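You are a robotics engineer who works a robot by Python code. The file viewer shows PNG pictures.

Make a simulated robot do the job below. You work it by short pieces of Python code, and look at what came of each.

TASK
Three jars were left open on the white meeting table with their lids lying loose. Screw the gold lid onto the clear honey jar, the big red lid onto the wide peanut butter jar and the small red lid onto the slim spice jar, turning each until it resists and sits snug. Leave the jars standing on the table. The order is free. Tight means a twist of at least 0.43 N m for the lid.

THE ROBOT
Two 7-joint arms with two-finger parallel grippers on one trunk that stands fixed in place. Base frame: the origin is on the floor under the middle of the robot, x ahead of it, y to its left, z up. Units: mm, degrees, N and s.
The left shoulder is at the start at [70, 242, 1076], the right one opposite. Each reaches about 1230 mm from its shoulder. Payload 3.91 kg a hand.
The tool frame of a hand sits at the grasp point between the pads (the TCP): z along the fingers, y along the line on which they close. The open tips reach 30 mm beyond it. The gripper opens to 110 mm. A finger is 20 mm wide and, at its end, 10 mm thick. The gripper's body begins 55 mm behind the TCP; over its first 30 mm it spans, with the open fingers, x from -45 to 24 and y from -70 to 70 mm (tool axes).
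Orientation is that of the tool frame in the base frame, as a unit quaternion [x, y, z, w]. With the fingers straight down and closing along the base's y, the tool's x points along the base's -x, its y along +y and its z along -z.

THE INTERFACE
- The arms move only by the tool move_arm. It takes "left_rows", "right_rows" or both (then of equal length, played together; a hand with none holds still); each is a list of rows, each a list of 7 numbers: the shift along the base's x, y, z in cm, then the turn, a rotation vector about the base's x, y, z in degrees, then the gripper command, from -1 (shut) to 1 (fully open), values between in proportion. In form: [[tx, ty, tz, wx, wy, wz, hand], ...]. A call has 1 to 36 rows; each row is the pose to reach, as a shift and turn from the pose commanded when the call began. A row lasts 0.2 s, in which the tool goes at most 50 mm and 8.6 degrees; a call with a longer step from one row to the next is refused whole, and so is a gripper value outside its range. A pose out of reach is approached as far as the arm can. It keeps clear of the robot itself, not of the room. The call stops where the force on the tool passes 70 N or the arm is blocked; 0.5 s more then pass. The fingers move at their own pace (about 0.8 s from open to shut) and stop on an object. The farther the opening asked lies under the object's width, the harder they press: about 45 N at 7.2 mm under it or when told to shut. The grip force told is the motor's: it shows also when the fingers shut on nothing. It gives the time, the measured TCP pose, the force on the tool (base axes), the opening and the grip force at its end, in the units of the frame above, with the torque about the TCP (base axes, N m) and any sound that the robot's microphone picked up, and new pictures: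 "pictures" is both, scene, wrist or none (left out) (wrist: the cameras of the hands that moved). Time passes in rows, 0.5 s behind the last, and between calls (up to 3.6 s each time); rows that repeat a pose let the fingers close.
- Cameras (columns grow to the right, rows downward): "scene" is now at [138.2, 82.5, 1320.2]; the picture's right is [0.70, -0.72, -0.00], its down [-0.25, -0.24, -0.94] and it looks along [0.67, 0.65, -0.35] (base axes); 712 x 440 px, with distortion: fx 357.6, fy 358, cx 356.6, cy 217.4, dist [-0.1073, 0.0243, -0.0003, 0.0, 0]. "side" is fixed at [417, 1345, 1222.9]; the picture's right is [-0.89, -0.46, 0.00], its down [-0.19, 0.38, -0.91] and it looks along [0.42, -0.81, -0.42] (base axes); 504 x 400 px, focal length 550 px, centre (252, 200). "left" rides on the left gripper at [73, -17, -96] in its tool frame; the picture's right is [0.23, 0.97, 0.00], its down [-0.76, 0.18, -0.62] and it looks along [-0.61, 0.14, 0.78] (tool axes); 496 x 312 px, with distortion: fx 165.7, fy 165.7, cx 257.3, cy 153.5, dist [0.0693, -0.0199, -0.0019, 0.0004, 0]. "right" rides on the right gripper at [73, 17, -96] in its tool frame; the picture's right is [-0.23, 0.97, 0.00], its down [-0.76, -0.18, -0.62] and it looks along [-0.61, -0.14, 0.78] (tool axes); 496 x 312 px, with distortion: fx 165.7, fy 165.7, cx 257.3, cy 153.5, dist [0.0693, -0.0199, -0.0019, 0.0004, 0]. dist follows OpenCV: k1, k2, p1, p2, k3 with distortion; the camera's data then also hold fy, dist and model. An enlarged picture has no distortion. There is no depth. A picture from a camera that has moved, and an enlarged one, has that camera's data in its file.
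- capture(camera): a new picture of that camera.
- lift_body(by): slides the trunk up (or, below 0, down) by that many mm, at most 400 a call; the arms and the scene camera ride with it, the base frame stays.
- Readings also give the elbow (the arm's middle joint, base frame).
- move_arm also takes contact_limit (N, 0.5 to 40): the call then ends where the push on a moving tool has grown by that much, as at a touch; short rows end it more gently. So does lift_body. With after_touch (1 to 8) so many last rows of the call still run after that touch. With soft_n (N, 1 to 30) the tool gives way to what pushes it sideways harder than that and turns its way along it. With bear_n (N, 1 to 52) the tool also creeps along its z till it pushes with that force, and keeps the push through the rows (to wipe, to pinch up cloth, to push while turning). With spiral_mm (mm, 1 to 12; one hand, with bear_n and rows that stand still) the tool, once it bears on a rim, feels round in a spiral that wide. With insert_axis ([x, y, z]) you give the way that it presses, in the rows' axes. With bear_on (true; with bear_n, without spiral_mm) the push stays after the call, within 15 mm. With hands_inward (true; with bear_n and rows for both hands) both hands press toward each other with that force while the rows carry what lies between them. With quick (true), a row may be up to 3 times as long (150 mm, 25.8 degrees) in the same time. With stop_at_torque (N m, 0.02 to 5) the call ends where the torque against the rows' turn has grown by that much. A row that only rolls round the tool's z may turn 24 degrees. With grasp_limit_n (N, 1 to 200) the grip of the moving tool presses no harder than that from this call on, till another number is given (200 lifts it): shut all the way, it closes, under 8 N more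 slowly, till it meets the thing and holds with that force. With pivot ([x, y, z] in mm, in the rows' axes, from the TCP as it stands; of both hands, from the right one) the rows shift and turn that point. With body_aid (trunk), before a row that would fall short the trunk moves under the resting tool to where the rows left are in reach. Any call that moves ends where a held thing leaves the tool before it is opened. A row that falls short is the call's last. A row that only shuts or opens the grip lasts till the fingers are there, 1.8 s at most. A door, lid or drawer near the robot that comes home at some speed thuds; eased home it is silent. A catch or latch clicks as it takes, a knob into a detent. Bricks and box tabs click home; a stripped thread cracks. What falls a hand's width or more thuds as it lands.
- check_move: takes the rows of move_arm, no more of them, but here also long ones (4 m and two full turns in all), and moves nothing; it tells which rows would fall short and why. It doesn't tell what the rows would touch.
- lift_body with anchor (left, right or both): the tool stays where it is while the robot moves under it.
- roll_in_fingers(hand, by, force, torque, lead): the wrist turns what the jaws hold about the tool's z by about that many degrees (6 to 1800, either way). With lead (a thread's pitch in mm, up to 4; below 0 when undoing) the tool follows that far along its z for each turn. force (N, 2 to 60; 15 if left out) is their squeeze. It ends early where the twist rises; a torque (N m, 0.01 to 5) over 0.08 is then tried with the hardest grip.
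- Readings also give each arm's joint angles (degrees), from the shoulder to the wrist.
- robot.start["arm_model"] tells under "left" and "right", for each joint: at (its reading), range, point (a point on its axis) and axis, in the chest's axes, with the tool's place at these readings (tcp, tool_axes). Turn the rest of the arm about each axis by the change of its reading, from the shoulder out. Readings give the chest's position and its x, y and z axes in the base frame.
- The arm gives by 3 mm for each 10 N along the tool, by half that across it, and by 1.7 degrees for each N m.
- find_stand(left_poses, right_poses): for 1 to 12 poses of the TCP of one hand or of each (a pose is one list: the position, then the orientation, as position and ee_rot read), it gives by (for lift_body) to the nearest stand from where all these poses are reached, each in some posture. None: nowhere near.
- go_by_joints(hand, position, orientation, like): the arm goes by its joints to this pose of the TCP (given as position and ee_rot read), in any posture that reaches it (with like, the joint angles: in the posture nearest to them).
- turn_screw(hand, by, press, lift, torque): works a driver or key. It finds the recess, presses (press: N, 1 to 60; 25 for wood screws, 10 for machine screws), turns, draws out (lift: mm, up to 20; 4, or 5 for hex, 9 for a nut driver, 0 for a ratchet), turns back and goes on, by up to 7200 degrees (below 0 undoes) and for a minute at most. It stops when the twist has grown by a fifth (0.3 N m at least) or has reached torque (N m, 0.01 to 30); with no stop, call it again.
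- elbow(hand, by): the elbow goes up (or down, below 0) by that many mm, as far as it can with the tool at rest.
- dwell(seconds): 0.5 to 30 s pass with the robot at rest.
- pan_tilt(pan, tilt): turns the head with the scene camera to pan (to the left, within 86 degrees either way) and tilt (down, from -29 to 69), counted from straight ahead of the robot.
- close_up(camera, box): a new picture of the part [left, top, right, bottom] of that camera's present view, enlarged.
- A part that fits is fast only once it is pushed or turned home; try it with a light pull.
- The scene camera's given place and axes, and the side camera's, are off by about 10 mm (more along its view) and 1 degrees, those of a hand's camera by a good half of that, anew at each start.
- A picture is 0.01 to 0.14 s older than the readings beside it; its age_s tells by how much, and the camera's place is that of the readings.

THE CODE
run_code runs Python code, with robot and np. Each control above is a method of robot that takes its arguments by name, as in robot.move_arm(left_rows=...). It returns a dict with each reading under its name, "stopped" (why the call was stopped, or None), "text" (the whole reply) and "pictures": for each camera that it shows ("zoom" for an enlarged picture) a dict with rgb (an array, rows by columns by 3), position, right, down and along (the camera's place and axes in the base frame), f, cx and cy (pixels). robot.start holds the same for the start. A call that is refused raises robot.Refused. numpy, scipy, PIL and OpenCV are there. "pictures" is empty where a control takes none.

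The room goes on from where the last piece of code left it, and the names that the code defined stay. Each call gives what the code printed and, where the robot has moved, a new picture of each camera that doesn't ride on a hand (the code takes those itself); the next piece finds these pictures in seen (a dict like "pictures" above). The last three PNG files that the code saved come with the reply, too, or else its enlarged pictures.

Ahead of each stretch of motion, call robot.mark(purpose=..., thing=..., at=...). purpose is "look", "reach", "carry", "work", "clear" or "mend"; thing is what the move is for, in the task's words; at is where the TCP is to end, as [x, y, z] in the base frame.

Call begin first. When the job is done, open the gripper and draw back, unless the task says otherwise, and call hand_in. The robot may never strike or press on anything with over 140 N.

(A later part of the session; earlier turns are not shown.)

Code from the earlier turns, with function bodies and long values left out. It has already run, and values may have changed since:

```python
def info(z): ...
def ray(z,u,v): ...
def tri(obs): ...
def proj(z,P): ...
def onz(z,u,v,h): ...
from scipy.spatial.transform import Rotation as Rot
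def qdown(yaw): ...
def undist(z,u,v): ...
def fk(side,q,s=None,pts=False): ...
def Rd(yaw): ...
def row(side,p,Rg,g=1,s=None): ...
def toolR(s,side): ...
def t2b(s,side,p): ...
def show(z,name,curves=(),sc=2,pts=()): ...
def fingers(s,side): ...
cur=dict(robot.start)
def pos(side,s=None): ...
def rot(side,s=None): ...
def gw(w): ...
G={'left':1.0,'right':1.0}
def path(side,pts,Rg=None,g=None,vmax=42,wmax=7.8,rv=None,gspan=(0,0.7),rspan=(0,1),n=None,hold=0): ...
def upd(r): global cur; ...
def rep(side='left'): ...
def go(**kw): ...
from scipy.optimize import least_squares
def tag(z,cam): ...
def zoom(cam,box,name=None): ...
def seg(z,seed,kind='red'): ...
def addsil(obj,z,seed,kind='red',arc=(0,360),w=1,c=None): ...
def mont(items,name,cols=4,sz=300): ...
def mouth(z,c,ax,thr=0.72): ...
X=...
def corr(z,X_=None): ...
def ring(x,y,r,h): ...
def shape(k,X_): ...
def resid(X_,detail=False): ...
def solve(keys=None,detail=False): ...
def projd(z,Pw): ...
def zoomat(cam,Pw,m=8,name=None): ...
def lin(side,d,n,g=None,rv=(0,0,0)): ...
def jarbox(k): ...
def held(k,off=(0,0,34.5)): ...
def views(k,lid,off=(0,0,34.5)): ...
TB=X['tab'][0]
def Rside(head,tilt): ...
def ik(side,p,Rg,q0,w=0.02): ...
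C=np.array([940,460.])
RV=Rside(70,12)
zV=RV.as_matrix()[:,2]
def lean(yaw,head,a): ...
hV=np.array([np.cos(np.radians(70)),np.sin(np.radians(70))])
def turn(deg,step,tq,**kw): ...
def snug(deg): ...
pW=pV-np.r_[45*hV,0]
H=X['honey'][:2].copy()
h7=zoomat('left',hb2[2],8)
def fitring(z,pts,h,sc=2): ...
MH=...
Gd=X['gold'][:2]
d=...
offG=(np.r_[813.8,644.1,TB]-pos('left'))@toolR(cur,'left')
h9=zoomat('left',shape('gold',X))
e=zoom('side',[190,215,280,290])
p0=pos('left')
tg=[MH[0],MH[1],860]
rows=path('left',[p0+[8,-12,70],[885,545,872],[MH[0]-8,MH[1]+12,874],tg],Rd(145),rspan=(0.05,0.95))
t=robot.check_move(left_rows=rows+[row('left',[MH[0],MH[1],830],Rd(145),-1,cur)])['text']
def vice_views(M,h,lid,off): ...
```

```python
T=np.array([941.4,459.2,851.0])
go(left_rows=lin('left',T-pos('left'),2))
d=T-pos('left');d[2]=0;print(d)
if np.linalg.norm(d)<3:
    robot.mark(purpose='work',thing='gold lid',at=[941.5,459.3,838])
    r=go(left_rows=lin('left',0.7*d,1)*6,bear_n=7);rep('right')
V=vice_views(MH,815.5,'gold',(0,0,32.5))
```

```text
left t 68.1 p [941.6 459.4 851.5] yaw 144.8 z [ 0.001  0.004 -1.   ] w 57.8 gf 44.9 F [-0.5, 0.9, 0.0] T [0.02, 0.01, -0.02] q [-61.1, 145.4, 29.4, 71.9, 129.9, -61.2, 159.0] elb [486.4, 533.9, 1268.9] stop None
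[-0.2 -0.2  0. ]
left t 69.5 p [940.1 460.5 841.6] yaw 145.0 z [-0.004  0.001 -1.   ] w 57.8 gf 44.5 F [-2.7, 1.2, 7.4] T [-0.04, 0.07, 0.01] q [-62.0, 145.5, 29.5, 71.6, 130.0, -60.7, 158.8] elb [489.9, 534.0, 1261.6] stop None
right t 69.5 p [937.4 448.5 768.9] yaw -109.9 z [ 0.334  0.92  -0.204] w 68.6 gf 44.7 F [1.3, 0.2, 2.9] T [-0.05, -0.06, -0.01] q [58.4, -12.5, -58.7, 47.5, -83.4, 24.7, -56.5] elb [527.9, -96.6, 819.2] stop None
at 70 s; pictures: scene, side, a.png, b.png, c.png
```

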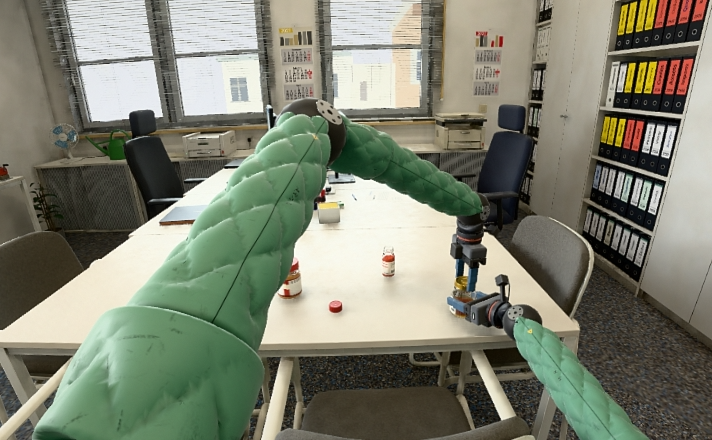

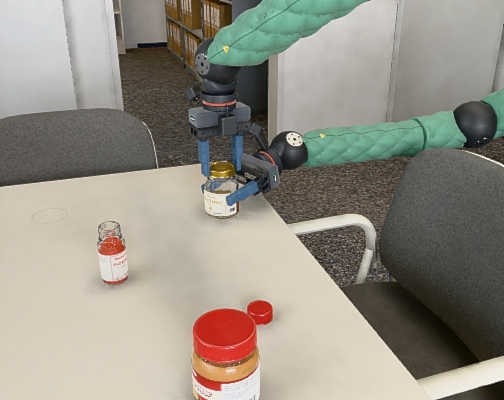

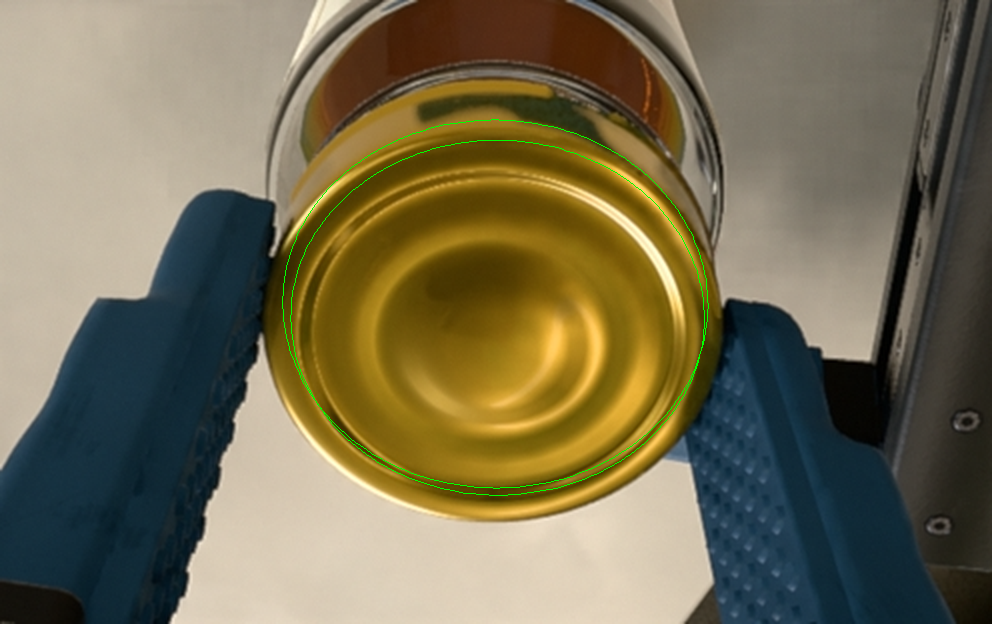

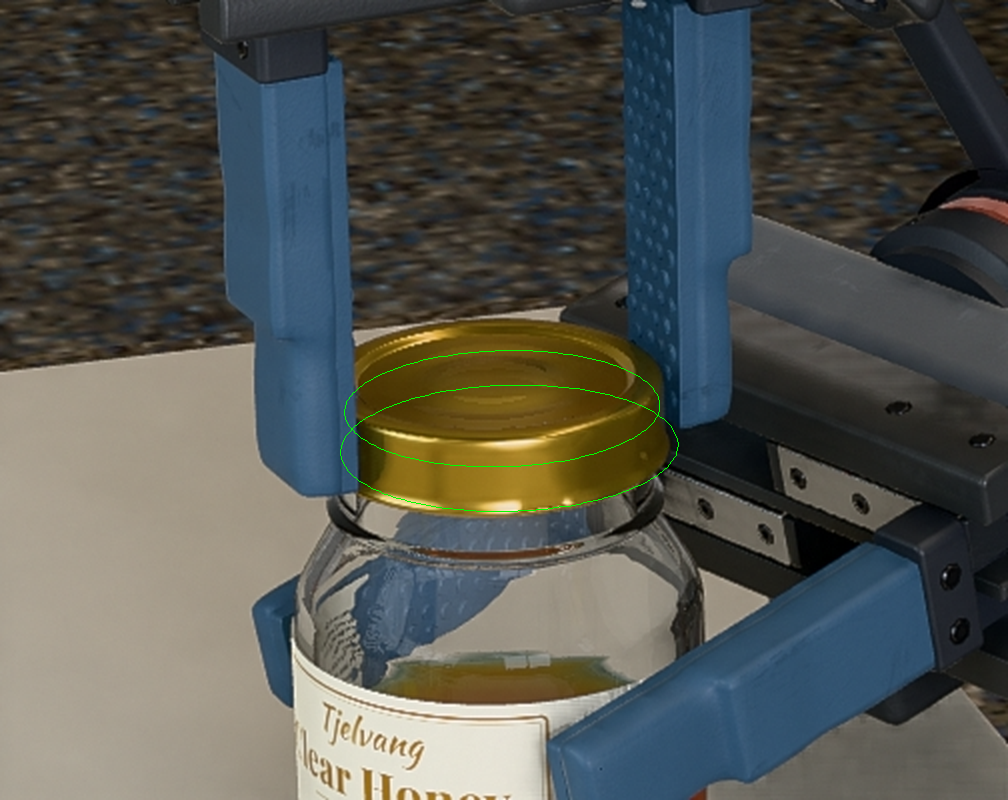

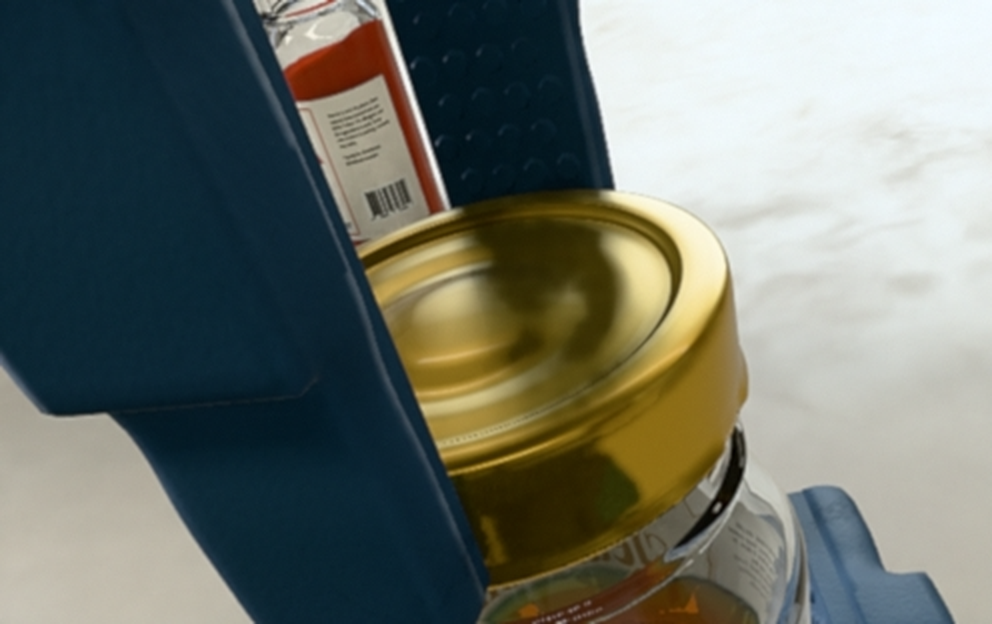

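```python
def screw(angs,tq,bear=6):
    rows=[[0,0,0,0,0,-float(a),-1] for a in angs]
    r=go(left_rows=rows,stop_at_torque=tq,bear_n=bear);rep('right')
    print([l for l in r['text'].split('\n') if not l.startswith(('left_','right_','chest','head','trunk','time'))]);return r
angs=np.cumsum([8]+[16]*13+[12,8]+[4.3]*20);print(len(angs),angs[-1])
r=screw(angs,0.55)
V=vice_views(MH,815.5,'gold',(0,0,32.5))
```

```text
36 322.0000000000002
left t 75.4 p [941.1 458.2 838.7] yaw -118.2 z [-0.002 -0.004 -1.   ] w 57.8 gf 45.1 F [1.1, 2.0, 1.0] T [0.13, -0.04, -0.21] q [-65.5, 141.4, 38.8, 71.7, 121.6, -64.9, -100.8] elb [481.2, 560.6, 1232.7] stop stopped in row 23 (left hand): the torque grew by the amount asked; the commanded pose is now the measured one
right t 75.4 p [937.  449.5 769.5] yaw -110.6 z [ 0.345  0.917 -0.2  ] w 68.6 gf 45.0 F [0.7, -3.2, 5.7] T [-0.01, -0.25, 0.2] q [58.4, -12.2, -59.3, 48.2, -84.3, 23.7, -55.2] elb [523.3, -97.1, 820.9] stop stopped in row 23 (left hand): the torque grew by the amount asked; the commanded pose is now the measured one
["left joints allow a turn about the tool's z of: [70.0, -270.0]", 'stopped in row 23 (left hand): the torque grew by the amount asked; the commanded pose is now the measured one']
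at 75 s; pictures: scene, side, a.png, b.png, c.png
```

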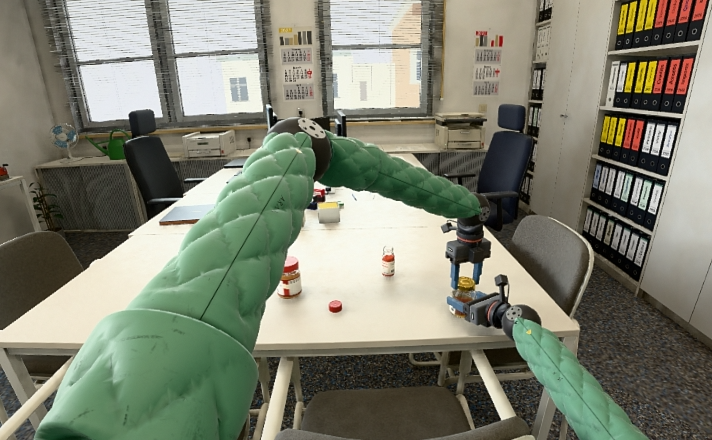

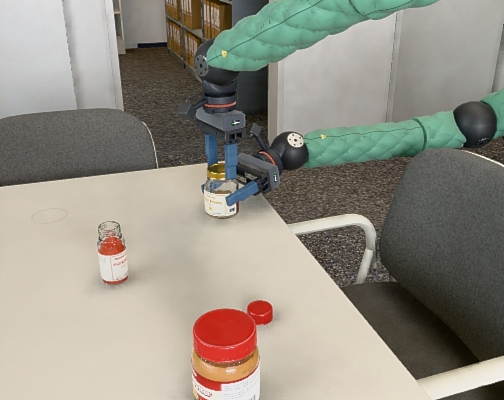

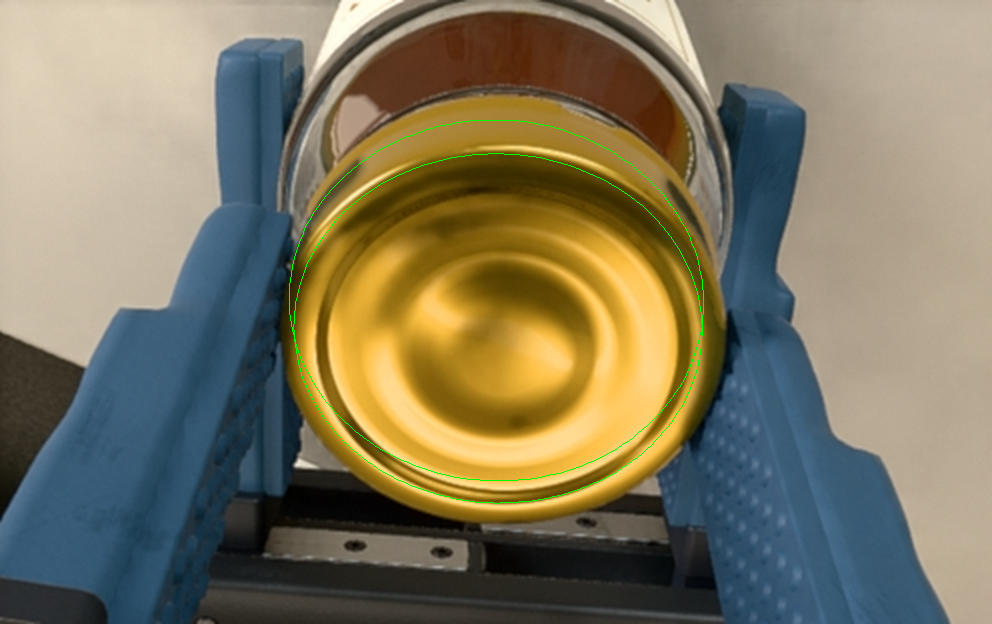

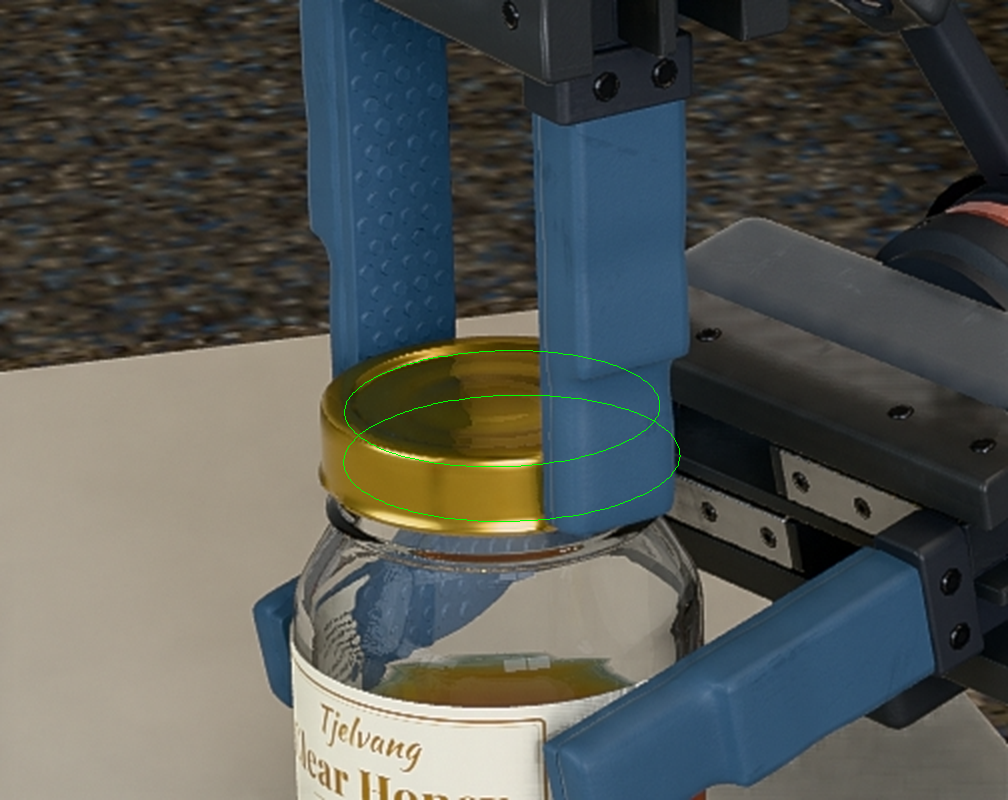

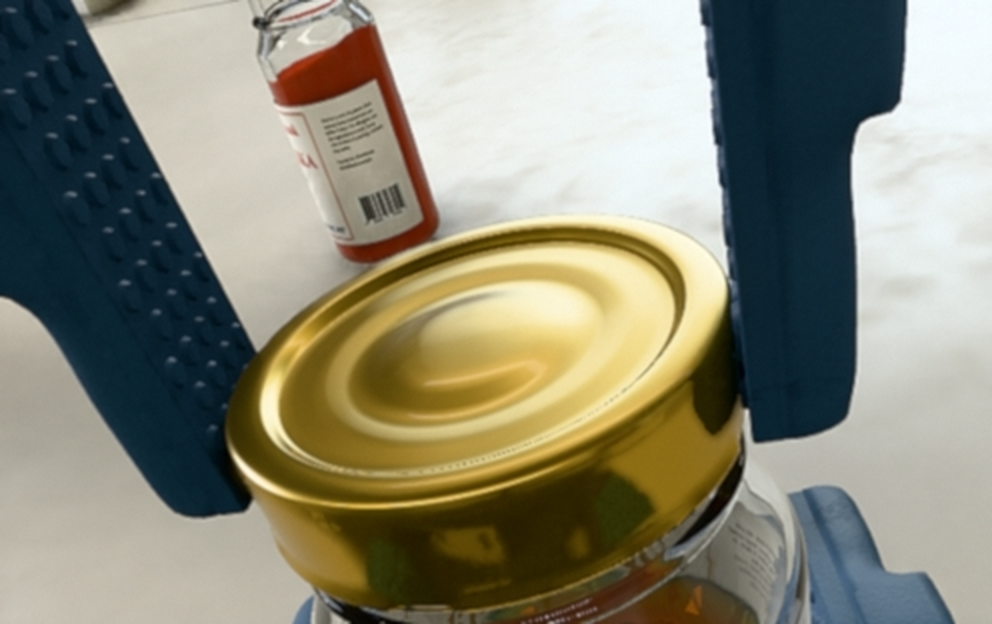

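```python
r=snug(3.6)
uH=(H-[70,242])/np.linalg.norm(H-[70,242])
for back in (0,15,25,35,45):
    q=H-back*uH
    print(back,q.round(),robot.check_move(left_rows=[row('left',[850,760,875],Rd(-90),-1,cur),row('left',[*q,836],Rd(-76),-1,cur)])['text'])
```

```text
left t 76.1 p [941.  460.2 838.1] yaw -120.3 z [-0.003 -0.006 -1.   ] w 57.8 gf 45.0 F [-0.9, 1.0, -0.9] T [0.12, 0.07, 0.61] q [-64.7, 142.4, 36.5, 71.5, 123.8, -63.8, -103.9] elb [482.5, 556.5, 1237.9] stop None
right t 76.1 p [937.5 449.9 769.2] yaw -111.5 z [ 0.36   0.912 -0.198] w 68.6 gf 45.2 F [-0.4, -3.1, 6.1] T [-0.16, -0.2, -0.61] q [58.6, -12.0, -60.5, 48.6, -85.6, 22.2, -52.6] elb [521.4, -99.9, 821.3] stop None
["left joints allow a turn about the tool's z of: [60.0, -280.0]"]
0 [808. 950.] left hand would fall short: row 2 (row 2: joint 1, 5 at its end (1 is at the shoulder); short by 38.0 mm and 3.0 degrees; another posture of the arm reaches the last pose; with body_aid the robot looks for a place from which the rows are in reach)
15 [798. 939.] left hand would fall short: row 2 (row 2: joint 1, 5 at its end (1 is at the shoulder); short by 8.0 mm and 1.0 degrees; another posture of the arm reaches the last pose; with body_aid the robot looks for a place from which the rows are in reach)
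25 [790. 932.] every row is in reach
35 [783. 925.] every row is in reach
45 [776. 918.] every row is in reach
at 76 s; pictures: scene, side
```

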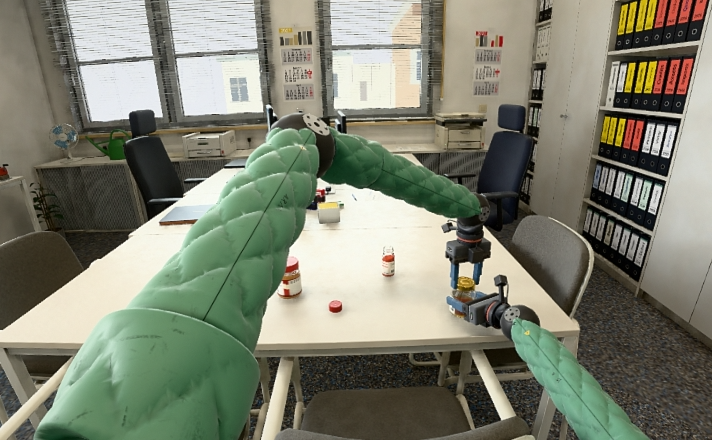

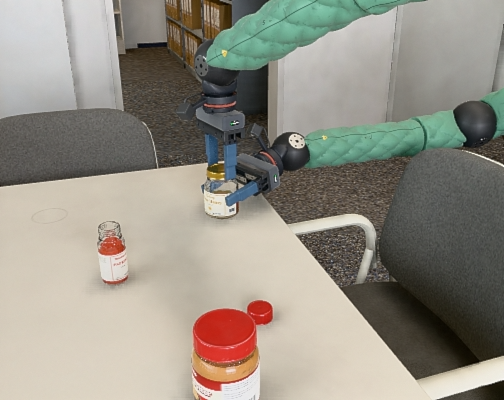

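```python
robot.mark(purpose='clear',thing='honey jar',at=pW.tolist())
go(right_rows=[[0,0,0,0,0,0,gw(90)]])
Hq=H-29*uH
lrows=path('left',[[*(C+45*hV-[22,0]),862],[885,620,880],[820,800,878],[Hq[0]+1,Hq[1]-12,858],[*Hq,846]],Rd(-75),n=16)
rrows=path('right',[pW],RV,n=6);rrows+=[rrows[-1]]*10
t=robot.check_move(left_rows=lrows+[row('left',[*Hq,834],Rd(-75),-1,cur)],right_rows=rrows+rrows[-1:])['text'];print(t)
if t.startswith('every'):
    robot.mark(purpose='carry',thing='honey jar',at=[*Hq,838])
    go(left_rows=lrows,right_rows=rrows)
    d=np.r_[Hq,837]-pos('left');print(d)
    if np.linalg.norm(d[:2])<6:
        go(left_rows=lin('left',[0,0,d[2]],4))
    zoom('side',[70,250,270,400],'a')
```

```text
right t 77.7 p [936.5 450.9 768.1] yaw -112.1 z [ 0.369  0.908 -0.2  ] w 90.8 gf 0.0 F [-0.1, 0.3, -0.3] T [0.01, 0.0, 0.03] q [58.7, -11.6, -61.4, 49.3, -86.7, 21.2, -50.5] elb [527.1, -102.2, 821.2] stop None
every row is in reach
left t 81.3 p [788.2 929.2 844.4] yaw -75.5 z [ 0.002  0.003 -1.   ] w 57.8 gf 44.8 F [0.9, -0.6, -2.5] T [-0.03, -0.01, 0.0] q [-62.7, 122.1, 24.9, 48.0, 129.8, -70.7, -100.4] elb [354.4, 689.7, 1187.3] stop None
right t 81.3 p [921.7 404.5 768.1] yaw -108.4 z [ 0.31   0.928 -0.208] w 90.8 gf 0.0 F [0.0, 0.2, -0.5] T [0.0, 0.04, 0.02] q [57.2, -5.6, -61.7, 57.6, -85.8, 24.9, -50.1] elb [528.6, -155.9, 803.3] stop None
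[-0.75713157  0.2875847  -7.4       ]
left t 82.3 p [786.9 929.8 837.6] yaw -75.5 z [ 0.002  0.003 -1.   ] w 57.8 gf 44.6 F [-0.1, -0.6, -0.3] T [-0.02, 0.03, -0.01] q [-62.7, 122.6, 23.0, 48.1, 131.6, -69.8, -100.9] elb [354.6, 689.0, 1184.3] stop None
at 82 s; pictures: scene, side, a.png
```

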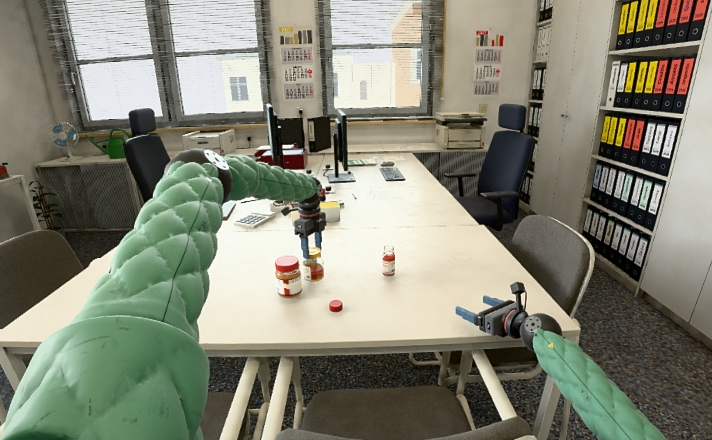

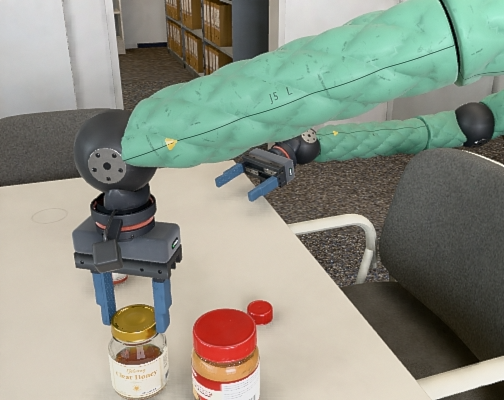

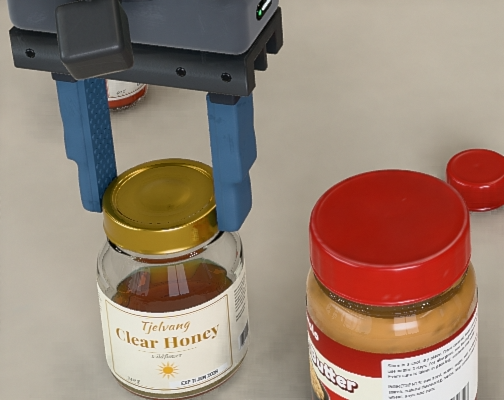

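```python
Sp=X['spice'][:2].copy()
for a in (22,28,34,40):
    RS=lean(30,30,a);zS=RS.as_matrix()[:,2];gS=np.r_[Sp,TB+62]-16*zS
    RS2=lean(0,0,a);g2=np.r_[C,TB+62]-16*RS2.as_matrix()[:,2]
    seq=[(pos('left')+[0,0,40],Rd(-70)),(gS-75*zS,RS),(gS,RS),(gS+[0,-20,30],RS),(g2+[0,0,20],RS2),(g2-[0,0,3],RS2),([930,468,875],Rd(18)),([714.5,743,752],Rd(85))]
    print(a,robot.check_move(left_rows=[row('left',p,R_,0,cur) for p,R_ in seq])['text'])
```

```text
22 left hand would fall short: row 3 (row 3: joint 1, 2 at its end (1 is at the shoulder); short by 10.0 mm and 0.0 degrees; another posture of the arm reaches the last pose; with body_aid the robot looks for a place from which the rows are in reach)
28 every row is in reach
34 every row is in reach
40 every row is in reach
at 82 s; pictures: scene, side
```

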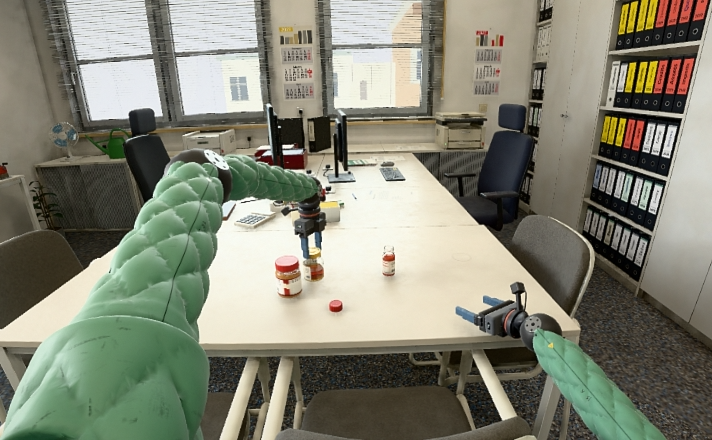

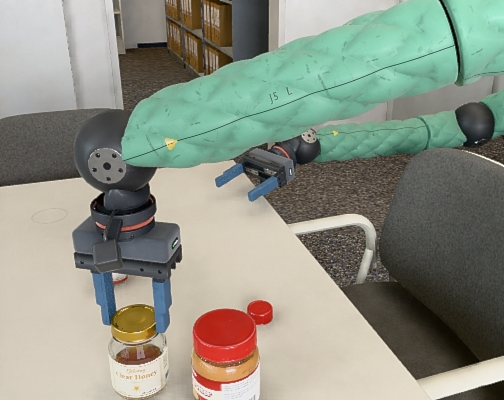

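```python
robot.mark(purpose='clear',thing='honey jar',at=(pos('left')+[0,0,38]).tolist())
go(left_rows=[[0,0,0,0,0,0,gw(74)]])
RS=lean(30,30,30);zS=RS.as_matrix()[:,2];gS=np.r_[Sp,TB+62]-16*zS
p0=pos('left')
rows=path('left',[p0+[-3,-3,38],[860,830,885],gS-72*zS],RS,g=gw(66),gspan=(0.5,0.8),rspan=(0.08,1),wmax=8.4)
t=robot.check_move(left_rows=rows+[row('left',gS,RS,0,cur)])['text'];print(len(rows),t)
if t.startswith('every'):
    robot.mark(purpose='reach',thing='spice jar',at=gS.tolist())
    go(left_rows=rows)
    sb=[ring(*Sp,21,TB+2),ring(*Sp,21,TB+75),shape('spice',X)]
    h6=zoomat('left',np.vstack(sb),20);show(corr(h6),'a',sb)
    e=zoom('side',[50,170,190,300]);show(corr(e),'b',sb)
    print(robot.check_move(left_rows=path('left',[gS],RS,vmax=25))['text'])
```

```text
left t 83.6 p [786.7 928.7 837.4] yaw -75.5 z [ 0.001  0.002 -1.   ] w 73.6 gf 0.1 F [-0.3, 0.2, 0.2] T [-0.01, 0.0, 0.01] q [-62.7, 122.5, 23.1, 48.1, 131.6, -69.9, -100.9] elb [354.9, 688.0, 1184.2] stop None
17 every row is in reach
left t 88.1 p [934.8 739.  857.4] yaw 30.2 z [ 0.433  0.247 -0.867] w 66.7 gf 0.1 F [-0.4, 0.2, -0.2] T [0.01, -0.02, 0.01] q [-53.6, 137.8, 8.3, 70.8, 120.0, -29.5, 38.9] elb [416.2, 599.6, 1285.0] stop None
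every row is in reach
at 88 s; pictures: scene, side, a.png, b.png
```

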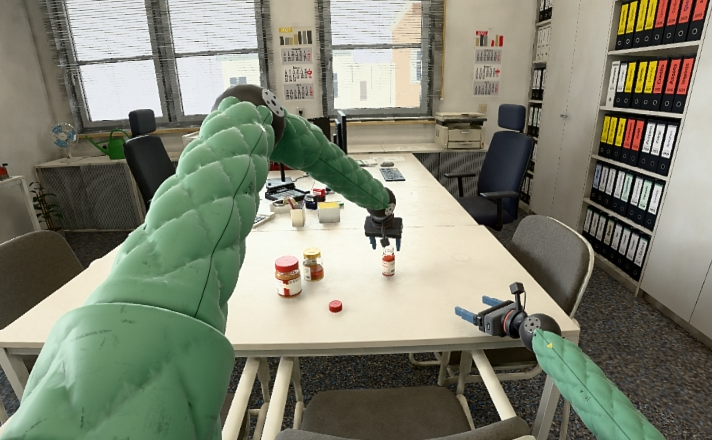

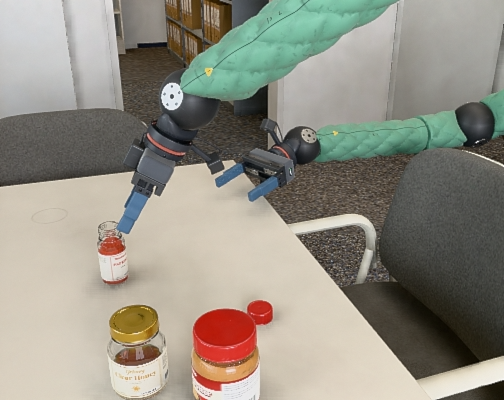

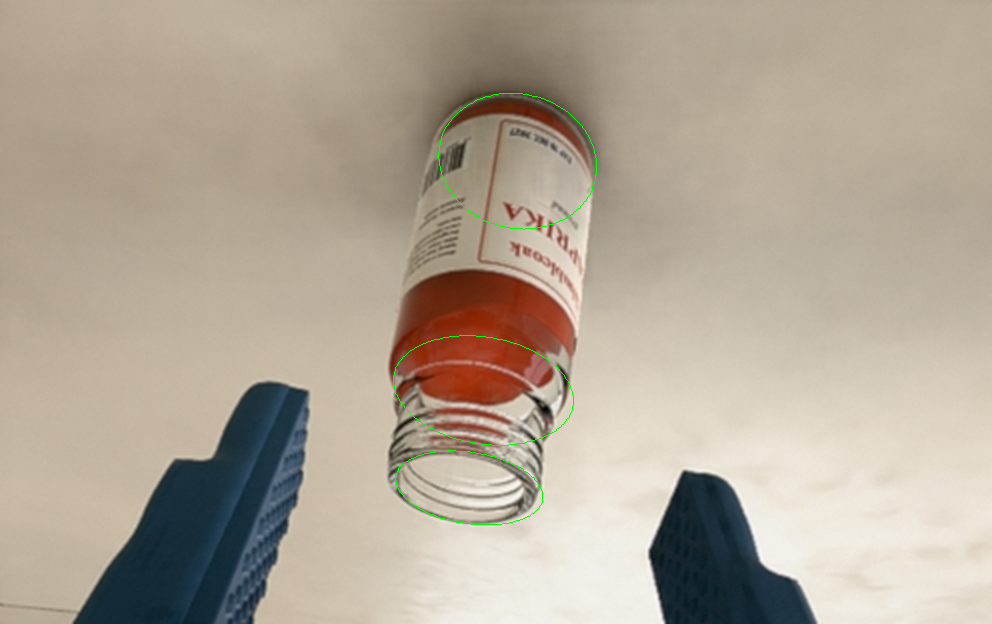

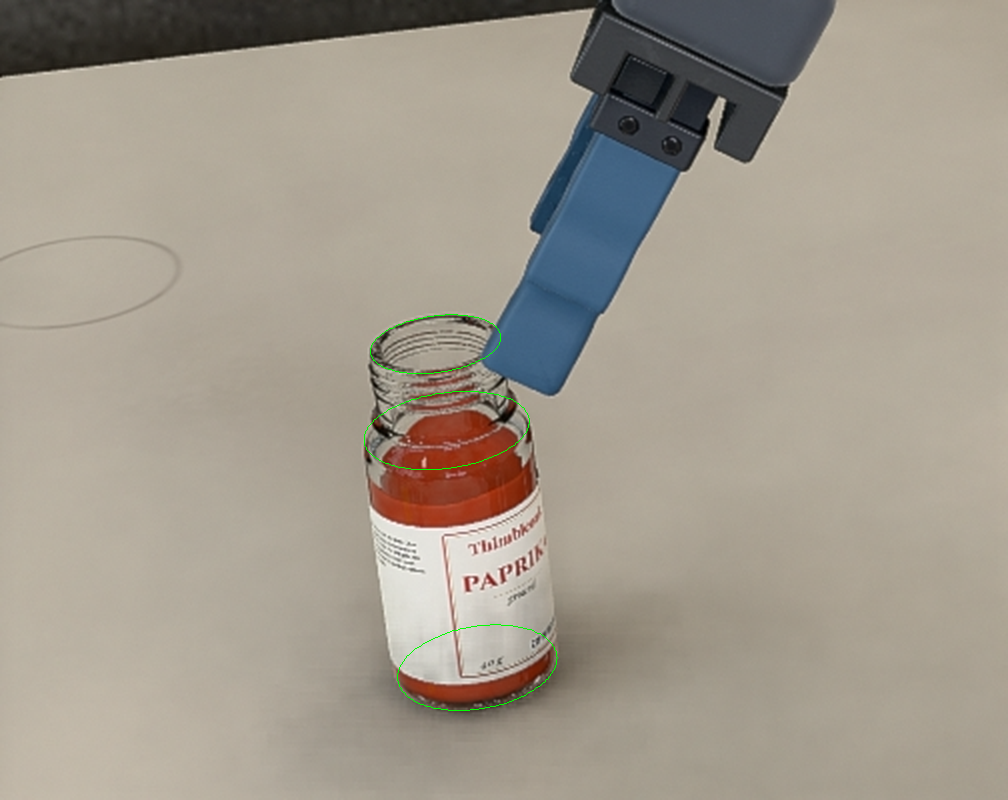

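```python
Sp=Sp+[0.5,-0.85];gS=np.r_[Sp,TB+62]-16*zS
go(left_rows=path('left',[gS],RS,vmax=25))
d=gS-pos('left');print(d)
assert np.linalg.norm(d)<5
d=0.7*d*(np.linalg.norm(d)>1)
go(left_rows=lin('left',d,1,g=gw(50))+lin('left',d,1,g=-1))
sS=dict(cur);offS=(np.r_[Sp,TB]-pos('left'))@toolR(cur,'left');print(offS)
sb=[ring(*Sp,21,TB+2),ring(*Sp,21,TB+75),ring(*Sp,16.6,TB+100.3)]
e=zoom('side',[50,170,190,300]);show(corr(e),'c',sb)
assert 38<cur['left_width']<46
RS2=Rot.from_euler('z',-30,degrees=True)*rot('left',sS);pS=np.r_[C,TB]-RS2.apply(offS);print(pS)
p0=pos('left')
rows=path('left',[p0+[-6,-18,26],[958,600,826],pS+[5,22,20],pS+[0,0,7]],RS2,vmax=36,rspan=(0.05,0.9))
t=robot.check_move(left_rows=rows+[row('left',pS-[0,0,5],RS2,-1,cur)])['text'];print(len(rows),t)
if t.startswith('every'):
    robot.mark(purpose='carry',thing='spice jar',at=pS.tolist())
    go(left_rows=rows)
    d=pS-pos('left');print(d)
    if np.linalg.norm(d[:2])<6:
        rv=(RS2*rot('left').inv()).as_rotvec(degrees=True)
        go(left_rows=lin('left',d-[0,0,0.3],4,rv=rv))
    sb2=[ring(*C,21,TB+2),ring(*C,21,TB+75),ring(*C,16.6,TB+100.3)]
    e=zoom('side',[150,130,280,240]);show(corr(e),'b',sb2)
    h6=zoomat('left',np.vstack(sb2),20);show(corr(h6),'a',sb2)
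```

```text
left t 90.3 p [968.8 752.6 795.4] yaw 30.4 z [ 0.43   0.258 -0.865] w 66.7 gf 0.0 F [-0.2, -0.6, 0.0] T [0.03, 0.01, 0.04] q [-63.8, 139.9, 11.1, 61.4, 126.8, -27.7, 33.1] elb [461.2, 585.2, 1228.2] stop None
[-1.07991966  2.13929414 -0.26348115]
left t 91.4 p [967.8 754.6 795.1] yaw 30.4 z [ 0.428  0.252 -0.868] w 42.1 gf 44.7 F [-0.9, 0.9, 0.4] T [-0.01, -0.01, -0.01] q [-63.8, 139.5, 11.5, 61.3, 126.9, -28.1, 32.7] elb [459.0, 586.6, 1226.6] stop None
[3.07285766e+01 3.51106844e-03 6.97742264e+01]
[931.99956539 459.8394079  795.1       ]
13 every row is in reach
left t 94.4 p [932.6 462.6 802.8] yaw 0.4 z [ 0.499  0.005 -0.867] w 42.1 gf 45.3 F [-0.1, 0.2, -1.5] T [-0.02, -0.01, -0.02] q [-57.4, 139.6, 23.8, 89.3, 94.4, -25.6, 45.4] elb [445.6, 582.4, 1276.8] stop None
[-0.60043461 -2.7605921  -7.7       ]
left t 95.8 p [931.5 457.5 794.3] yaw 0.3 z [ 0.499  0.007 -0.867] w 42.1 gf 44.9 F [-0.1, -0.3, -0.8] T [0.0, -0.03, 0.01] q [-57.9, 140.2, 23.4, 89.4, 93.3, -24.9, 47.0] elb [446.0, 575.5, 1275.3] stop None
at 96 s; pictures: scene, side, c.png, b.png, a.png
```

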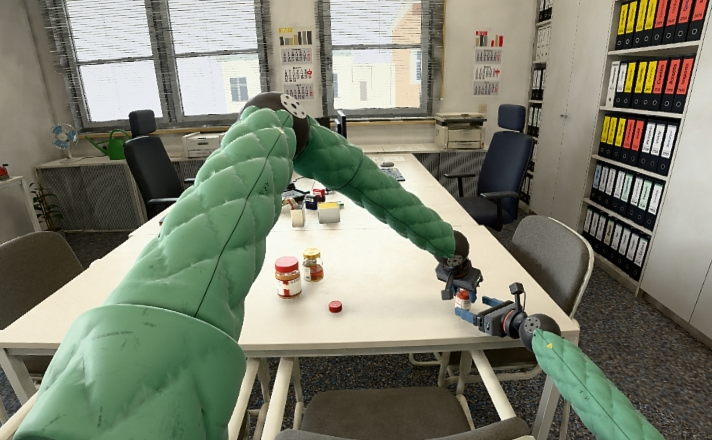

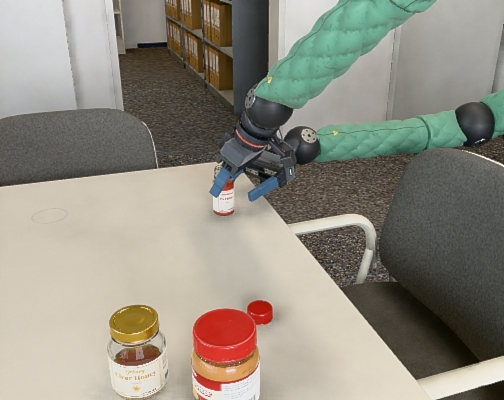

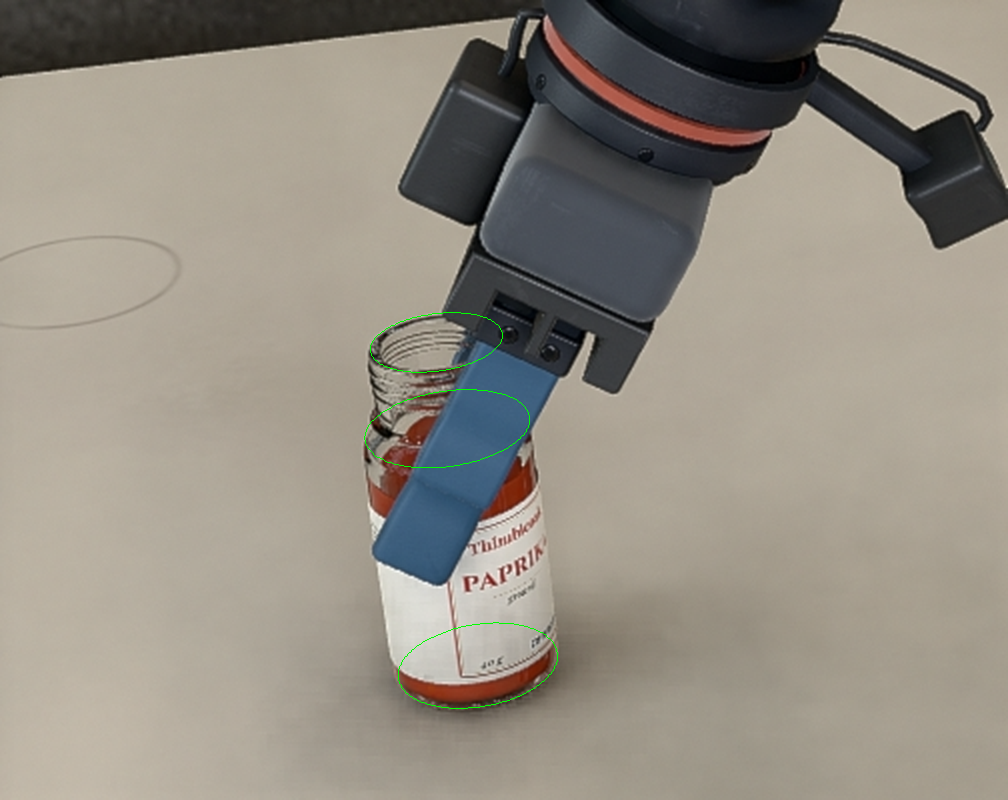

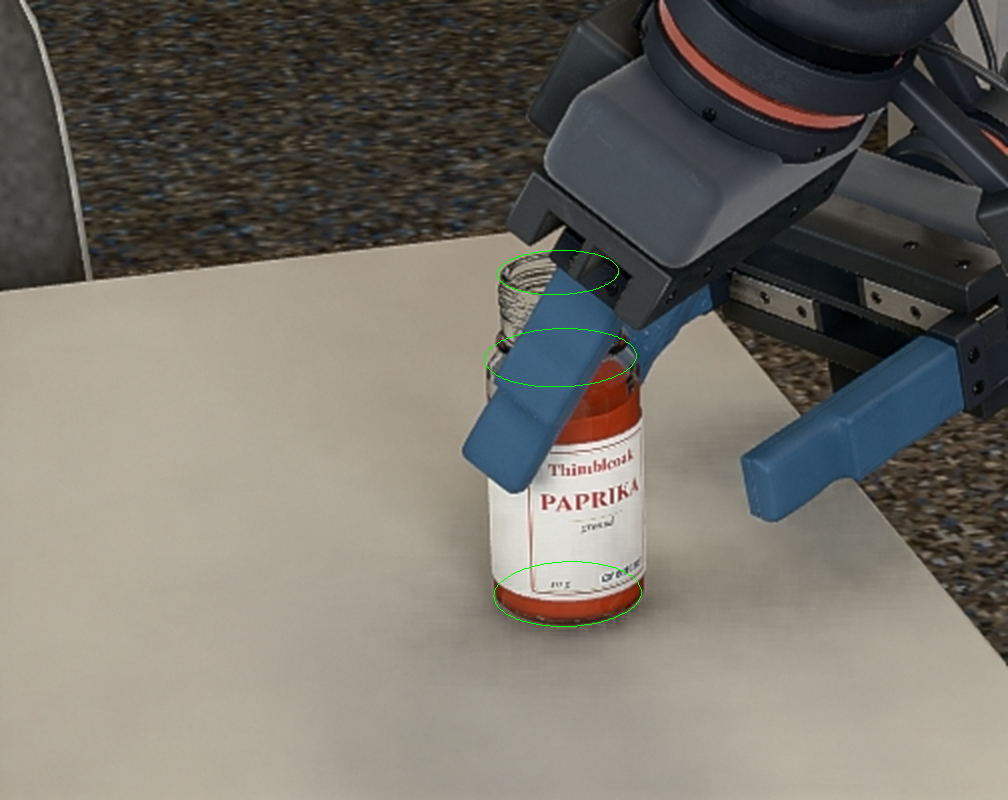

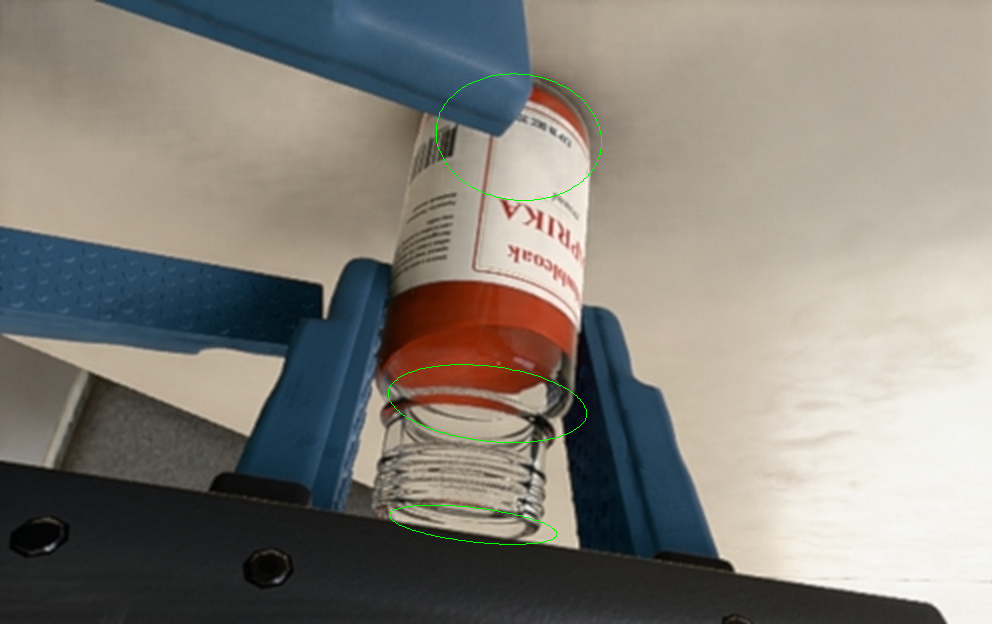

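```python
Cs=t2b(cur,'left',offS)[0];print(Cs)
robot.mark(purpose='clear',thing='spice jar',at=[928,468,876])
go(left_rows=lin('left',[0,0,-0.6],1)+lin('left',[0,0,-0.6],1,g=gw(62)))
p0=pos('left')
lrows=path('left',[p0+[-6,0,48],[928,466,877]],Rd(15),n=9,rspan=(0.25,1))
pVs=np.r_[Cs[:2],TB+48]-12*zV
rr=path('right',[pVs+[0.5,0,0]],RV,n=5,g=gw(64));rrows=[[0,0,0,0,0,0,G['right']]]*4+rr
t=robot.check_move(left_rows=lrows,right_rows=rrows)['text'];print(t)
if t.startswith('every'):
    r=go(left_rows=lrows,right_rows=rrows)
    sb2=[ring(*Cs[:2],21,TB+2),ring(*Cs[:2],21,TB+75),ring(*Cs[:2],16.6,TB+100.3)]
    h7=zoomat('left',np.vstack(sb2),25);show(corr(h7),'a',sb2+fingers(cur,'right'))
    e=zoom('side',[150,130,280,240]);show(corr(e),'b',sb2+fingers(cur,'right')+fingers(cur,'left'))
    print((np.r_[Cs[:2],TB+48]-pos('right'))@toolR(cur,'right'),toolR(cur,'right')[:,1])
```

```text
[939.65140961 457.90887024 718.4971277 ]
left t 96.6 p [931.5 457.4 794.1] yaw 0.4 z [ 0.499  0.005 -0.867] w 62.2 gf 0.0 F [0.6, -0.6, -0.8] T [0.0, 0.02, 0.0] q [-58.0, 140.1, 23.6, 89.4, 93.6, -24.9, 46.7] elb [447.7, 579.0, 1273.0] stop None
every row is in reach
left t 98.8 p [926.7 465.3 878.3] yaw 14.7 z [ 0.002  0.    -1.   ] w 62.2 gf 0.1 F [0.0, 0.1, -0.1] T [0.03, -0.02, 0.01] q [-59.6, 141.8, 33.5, 74.6, 125.1, -64.4, 31.2] elb [462.5, 560.0, 1276.2] stop None
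right t 98.8 p [935.7 446.6 769.2] yaw -110.0 z [ 0.334  0.919 -0.211] w 64.7 gf 0.1 F [-0.2, 0.0, -0.7] T [0.01, -0.03, 0.04] q [58.7, -11.5, -60.4, 49.0, -84.2, 24.0, -53.9] elb [525.2, -100.2, 821.4] stop None
[ 0.65470031 -0.14834175 12.11360866] [ 0.93975574 -0.34183994 -0.00214698]
at 99 s; pictures: scene, side, a.png, b.png
```

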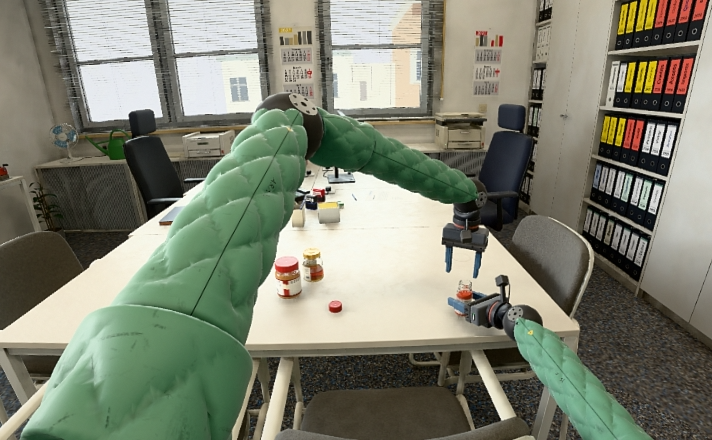

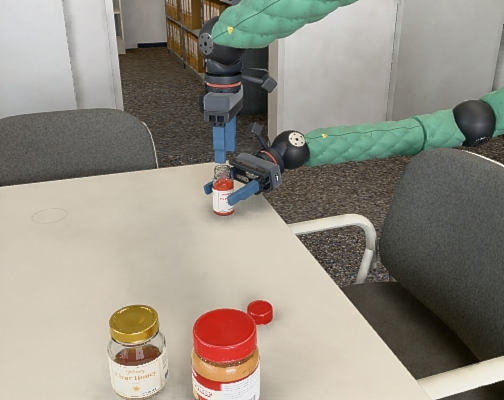

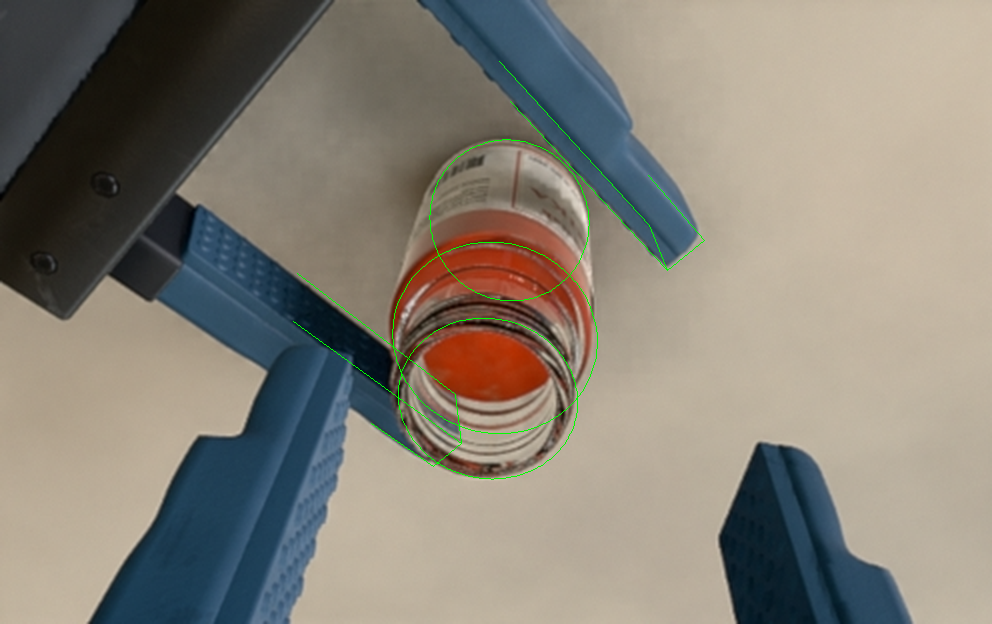

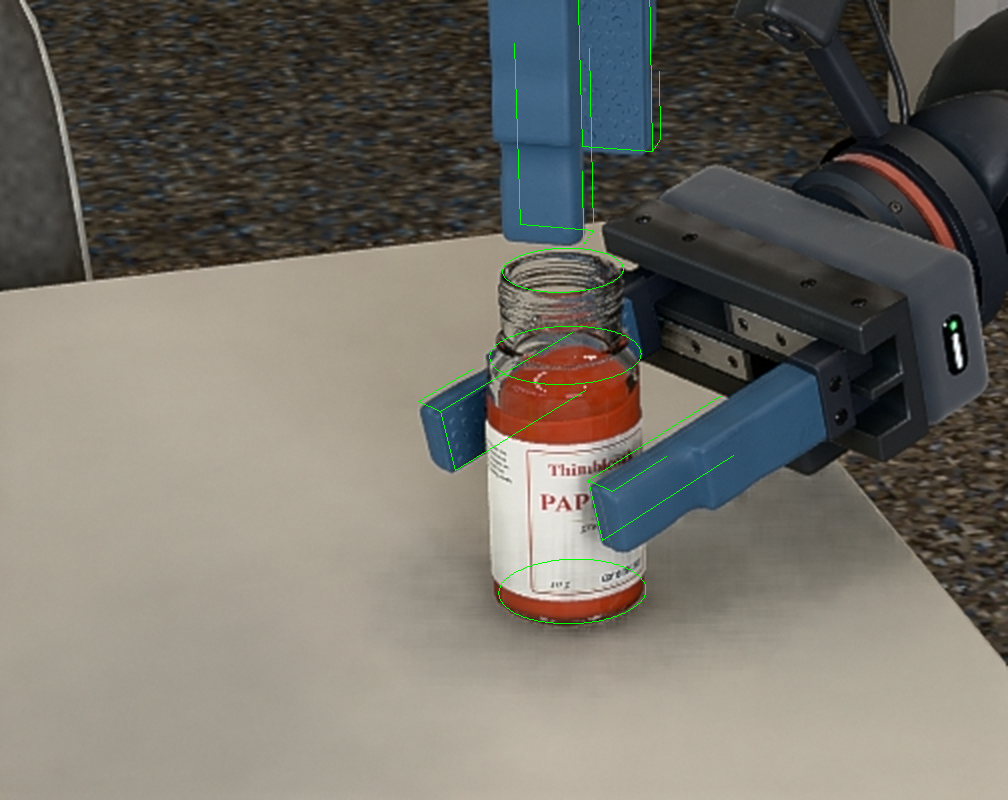

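```python
robot.mark(purpose='reach',thing='spice jar',at=pVs.tolist())
go(right_rows=[[0,0,0,0,0,0,-1]]);rep('left')
h7=zoomat('left',sb2[2],8);show(corr(h7),'a',[sb2[2]])
e=zoom('side',[180,155,264,222]);show(corr(e),'b',sb2)
e3=zoom('right',[150,25,330,138]);show(corr(e3),'c',[])
```

```text
right t 99.5 p [936.  446.3 769. ] yaw -109.8 z [ 0.33  0.92 -0.21] w 41.4 gf 44.8 F [-0.2, -1.1, 0.9] T [-0.06, -0.02, -0.04] q [58.6, -11.5, -60.2, 49.0, -84.0, 24.3, -54.0] elb [525.2, -100.2, 821.4] stop None
left t 99.5 p [927.7 465.6 878.5] yaw 14.7 z [ 0.    -0.002 -1.   ] w 62.2 gf 0.1 F [-0.5, 0.5, 0.5] T [0.01, 0.02, 0.03] q [-59.7, 141.8, 33.6, 74.5, 125.2, -64.5, 31.1] elb [464.2, 564.8, 1269.5] stop None
at 100 s; pictures: scene, side, a.png, b.png, c.png
```

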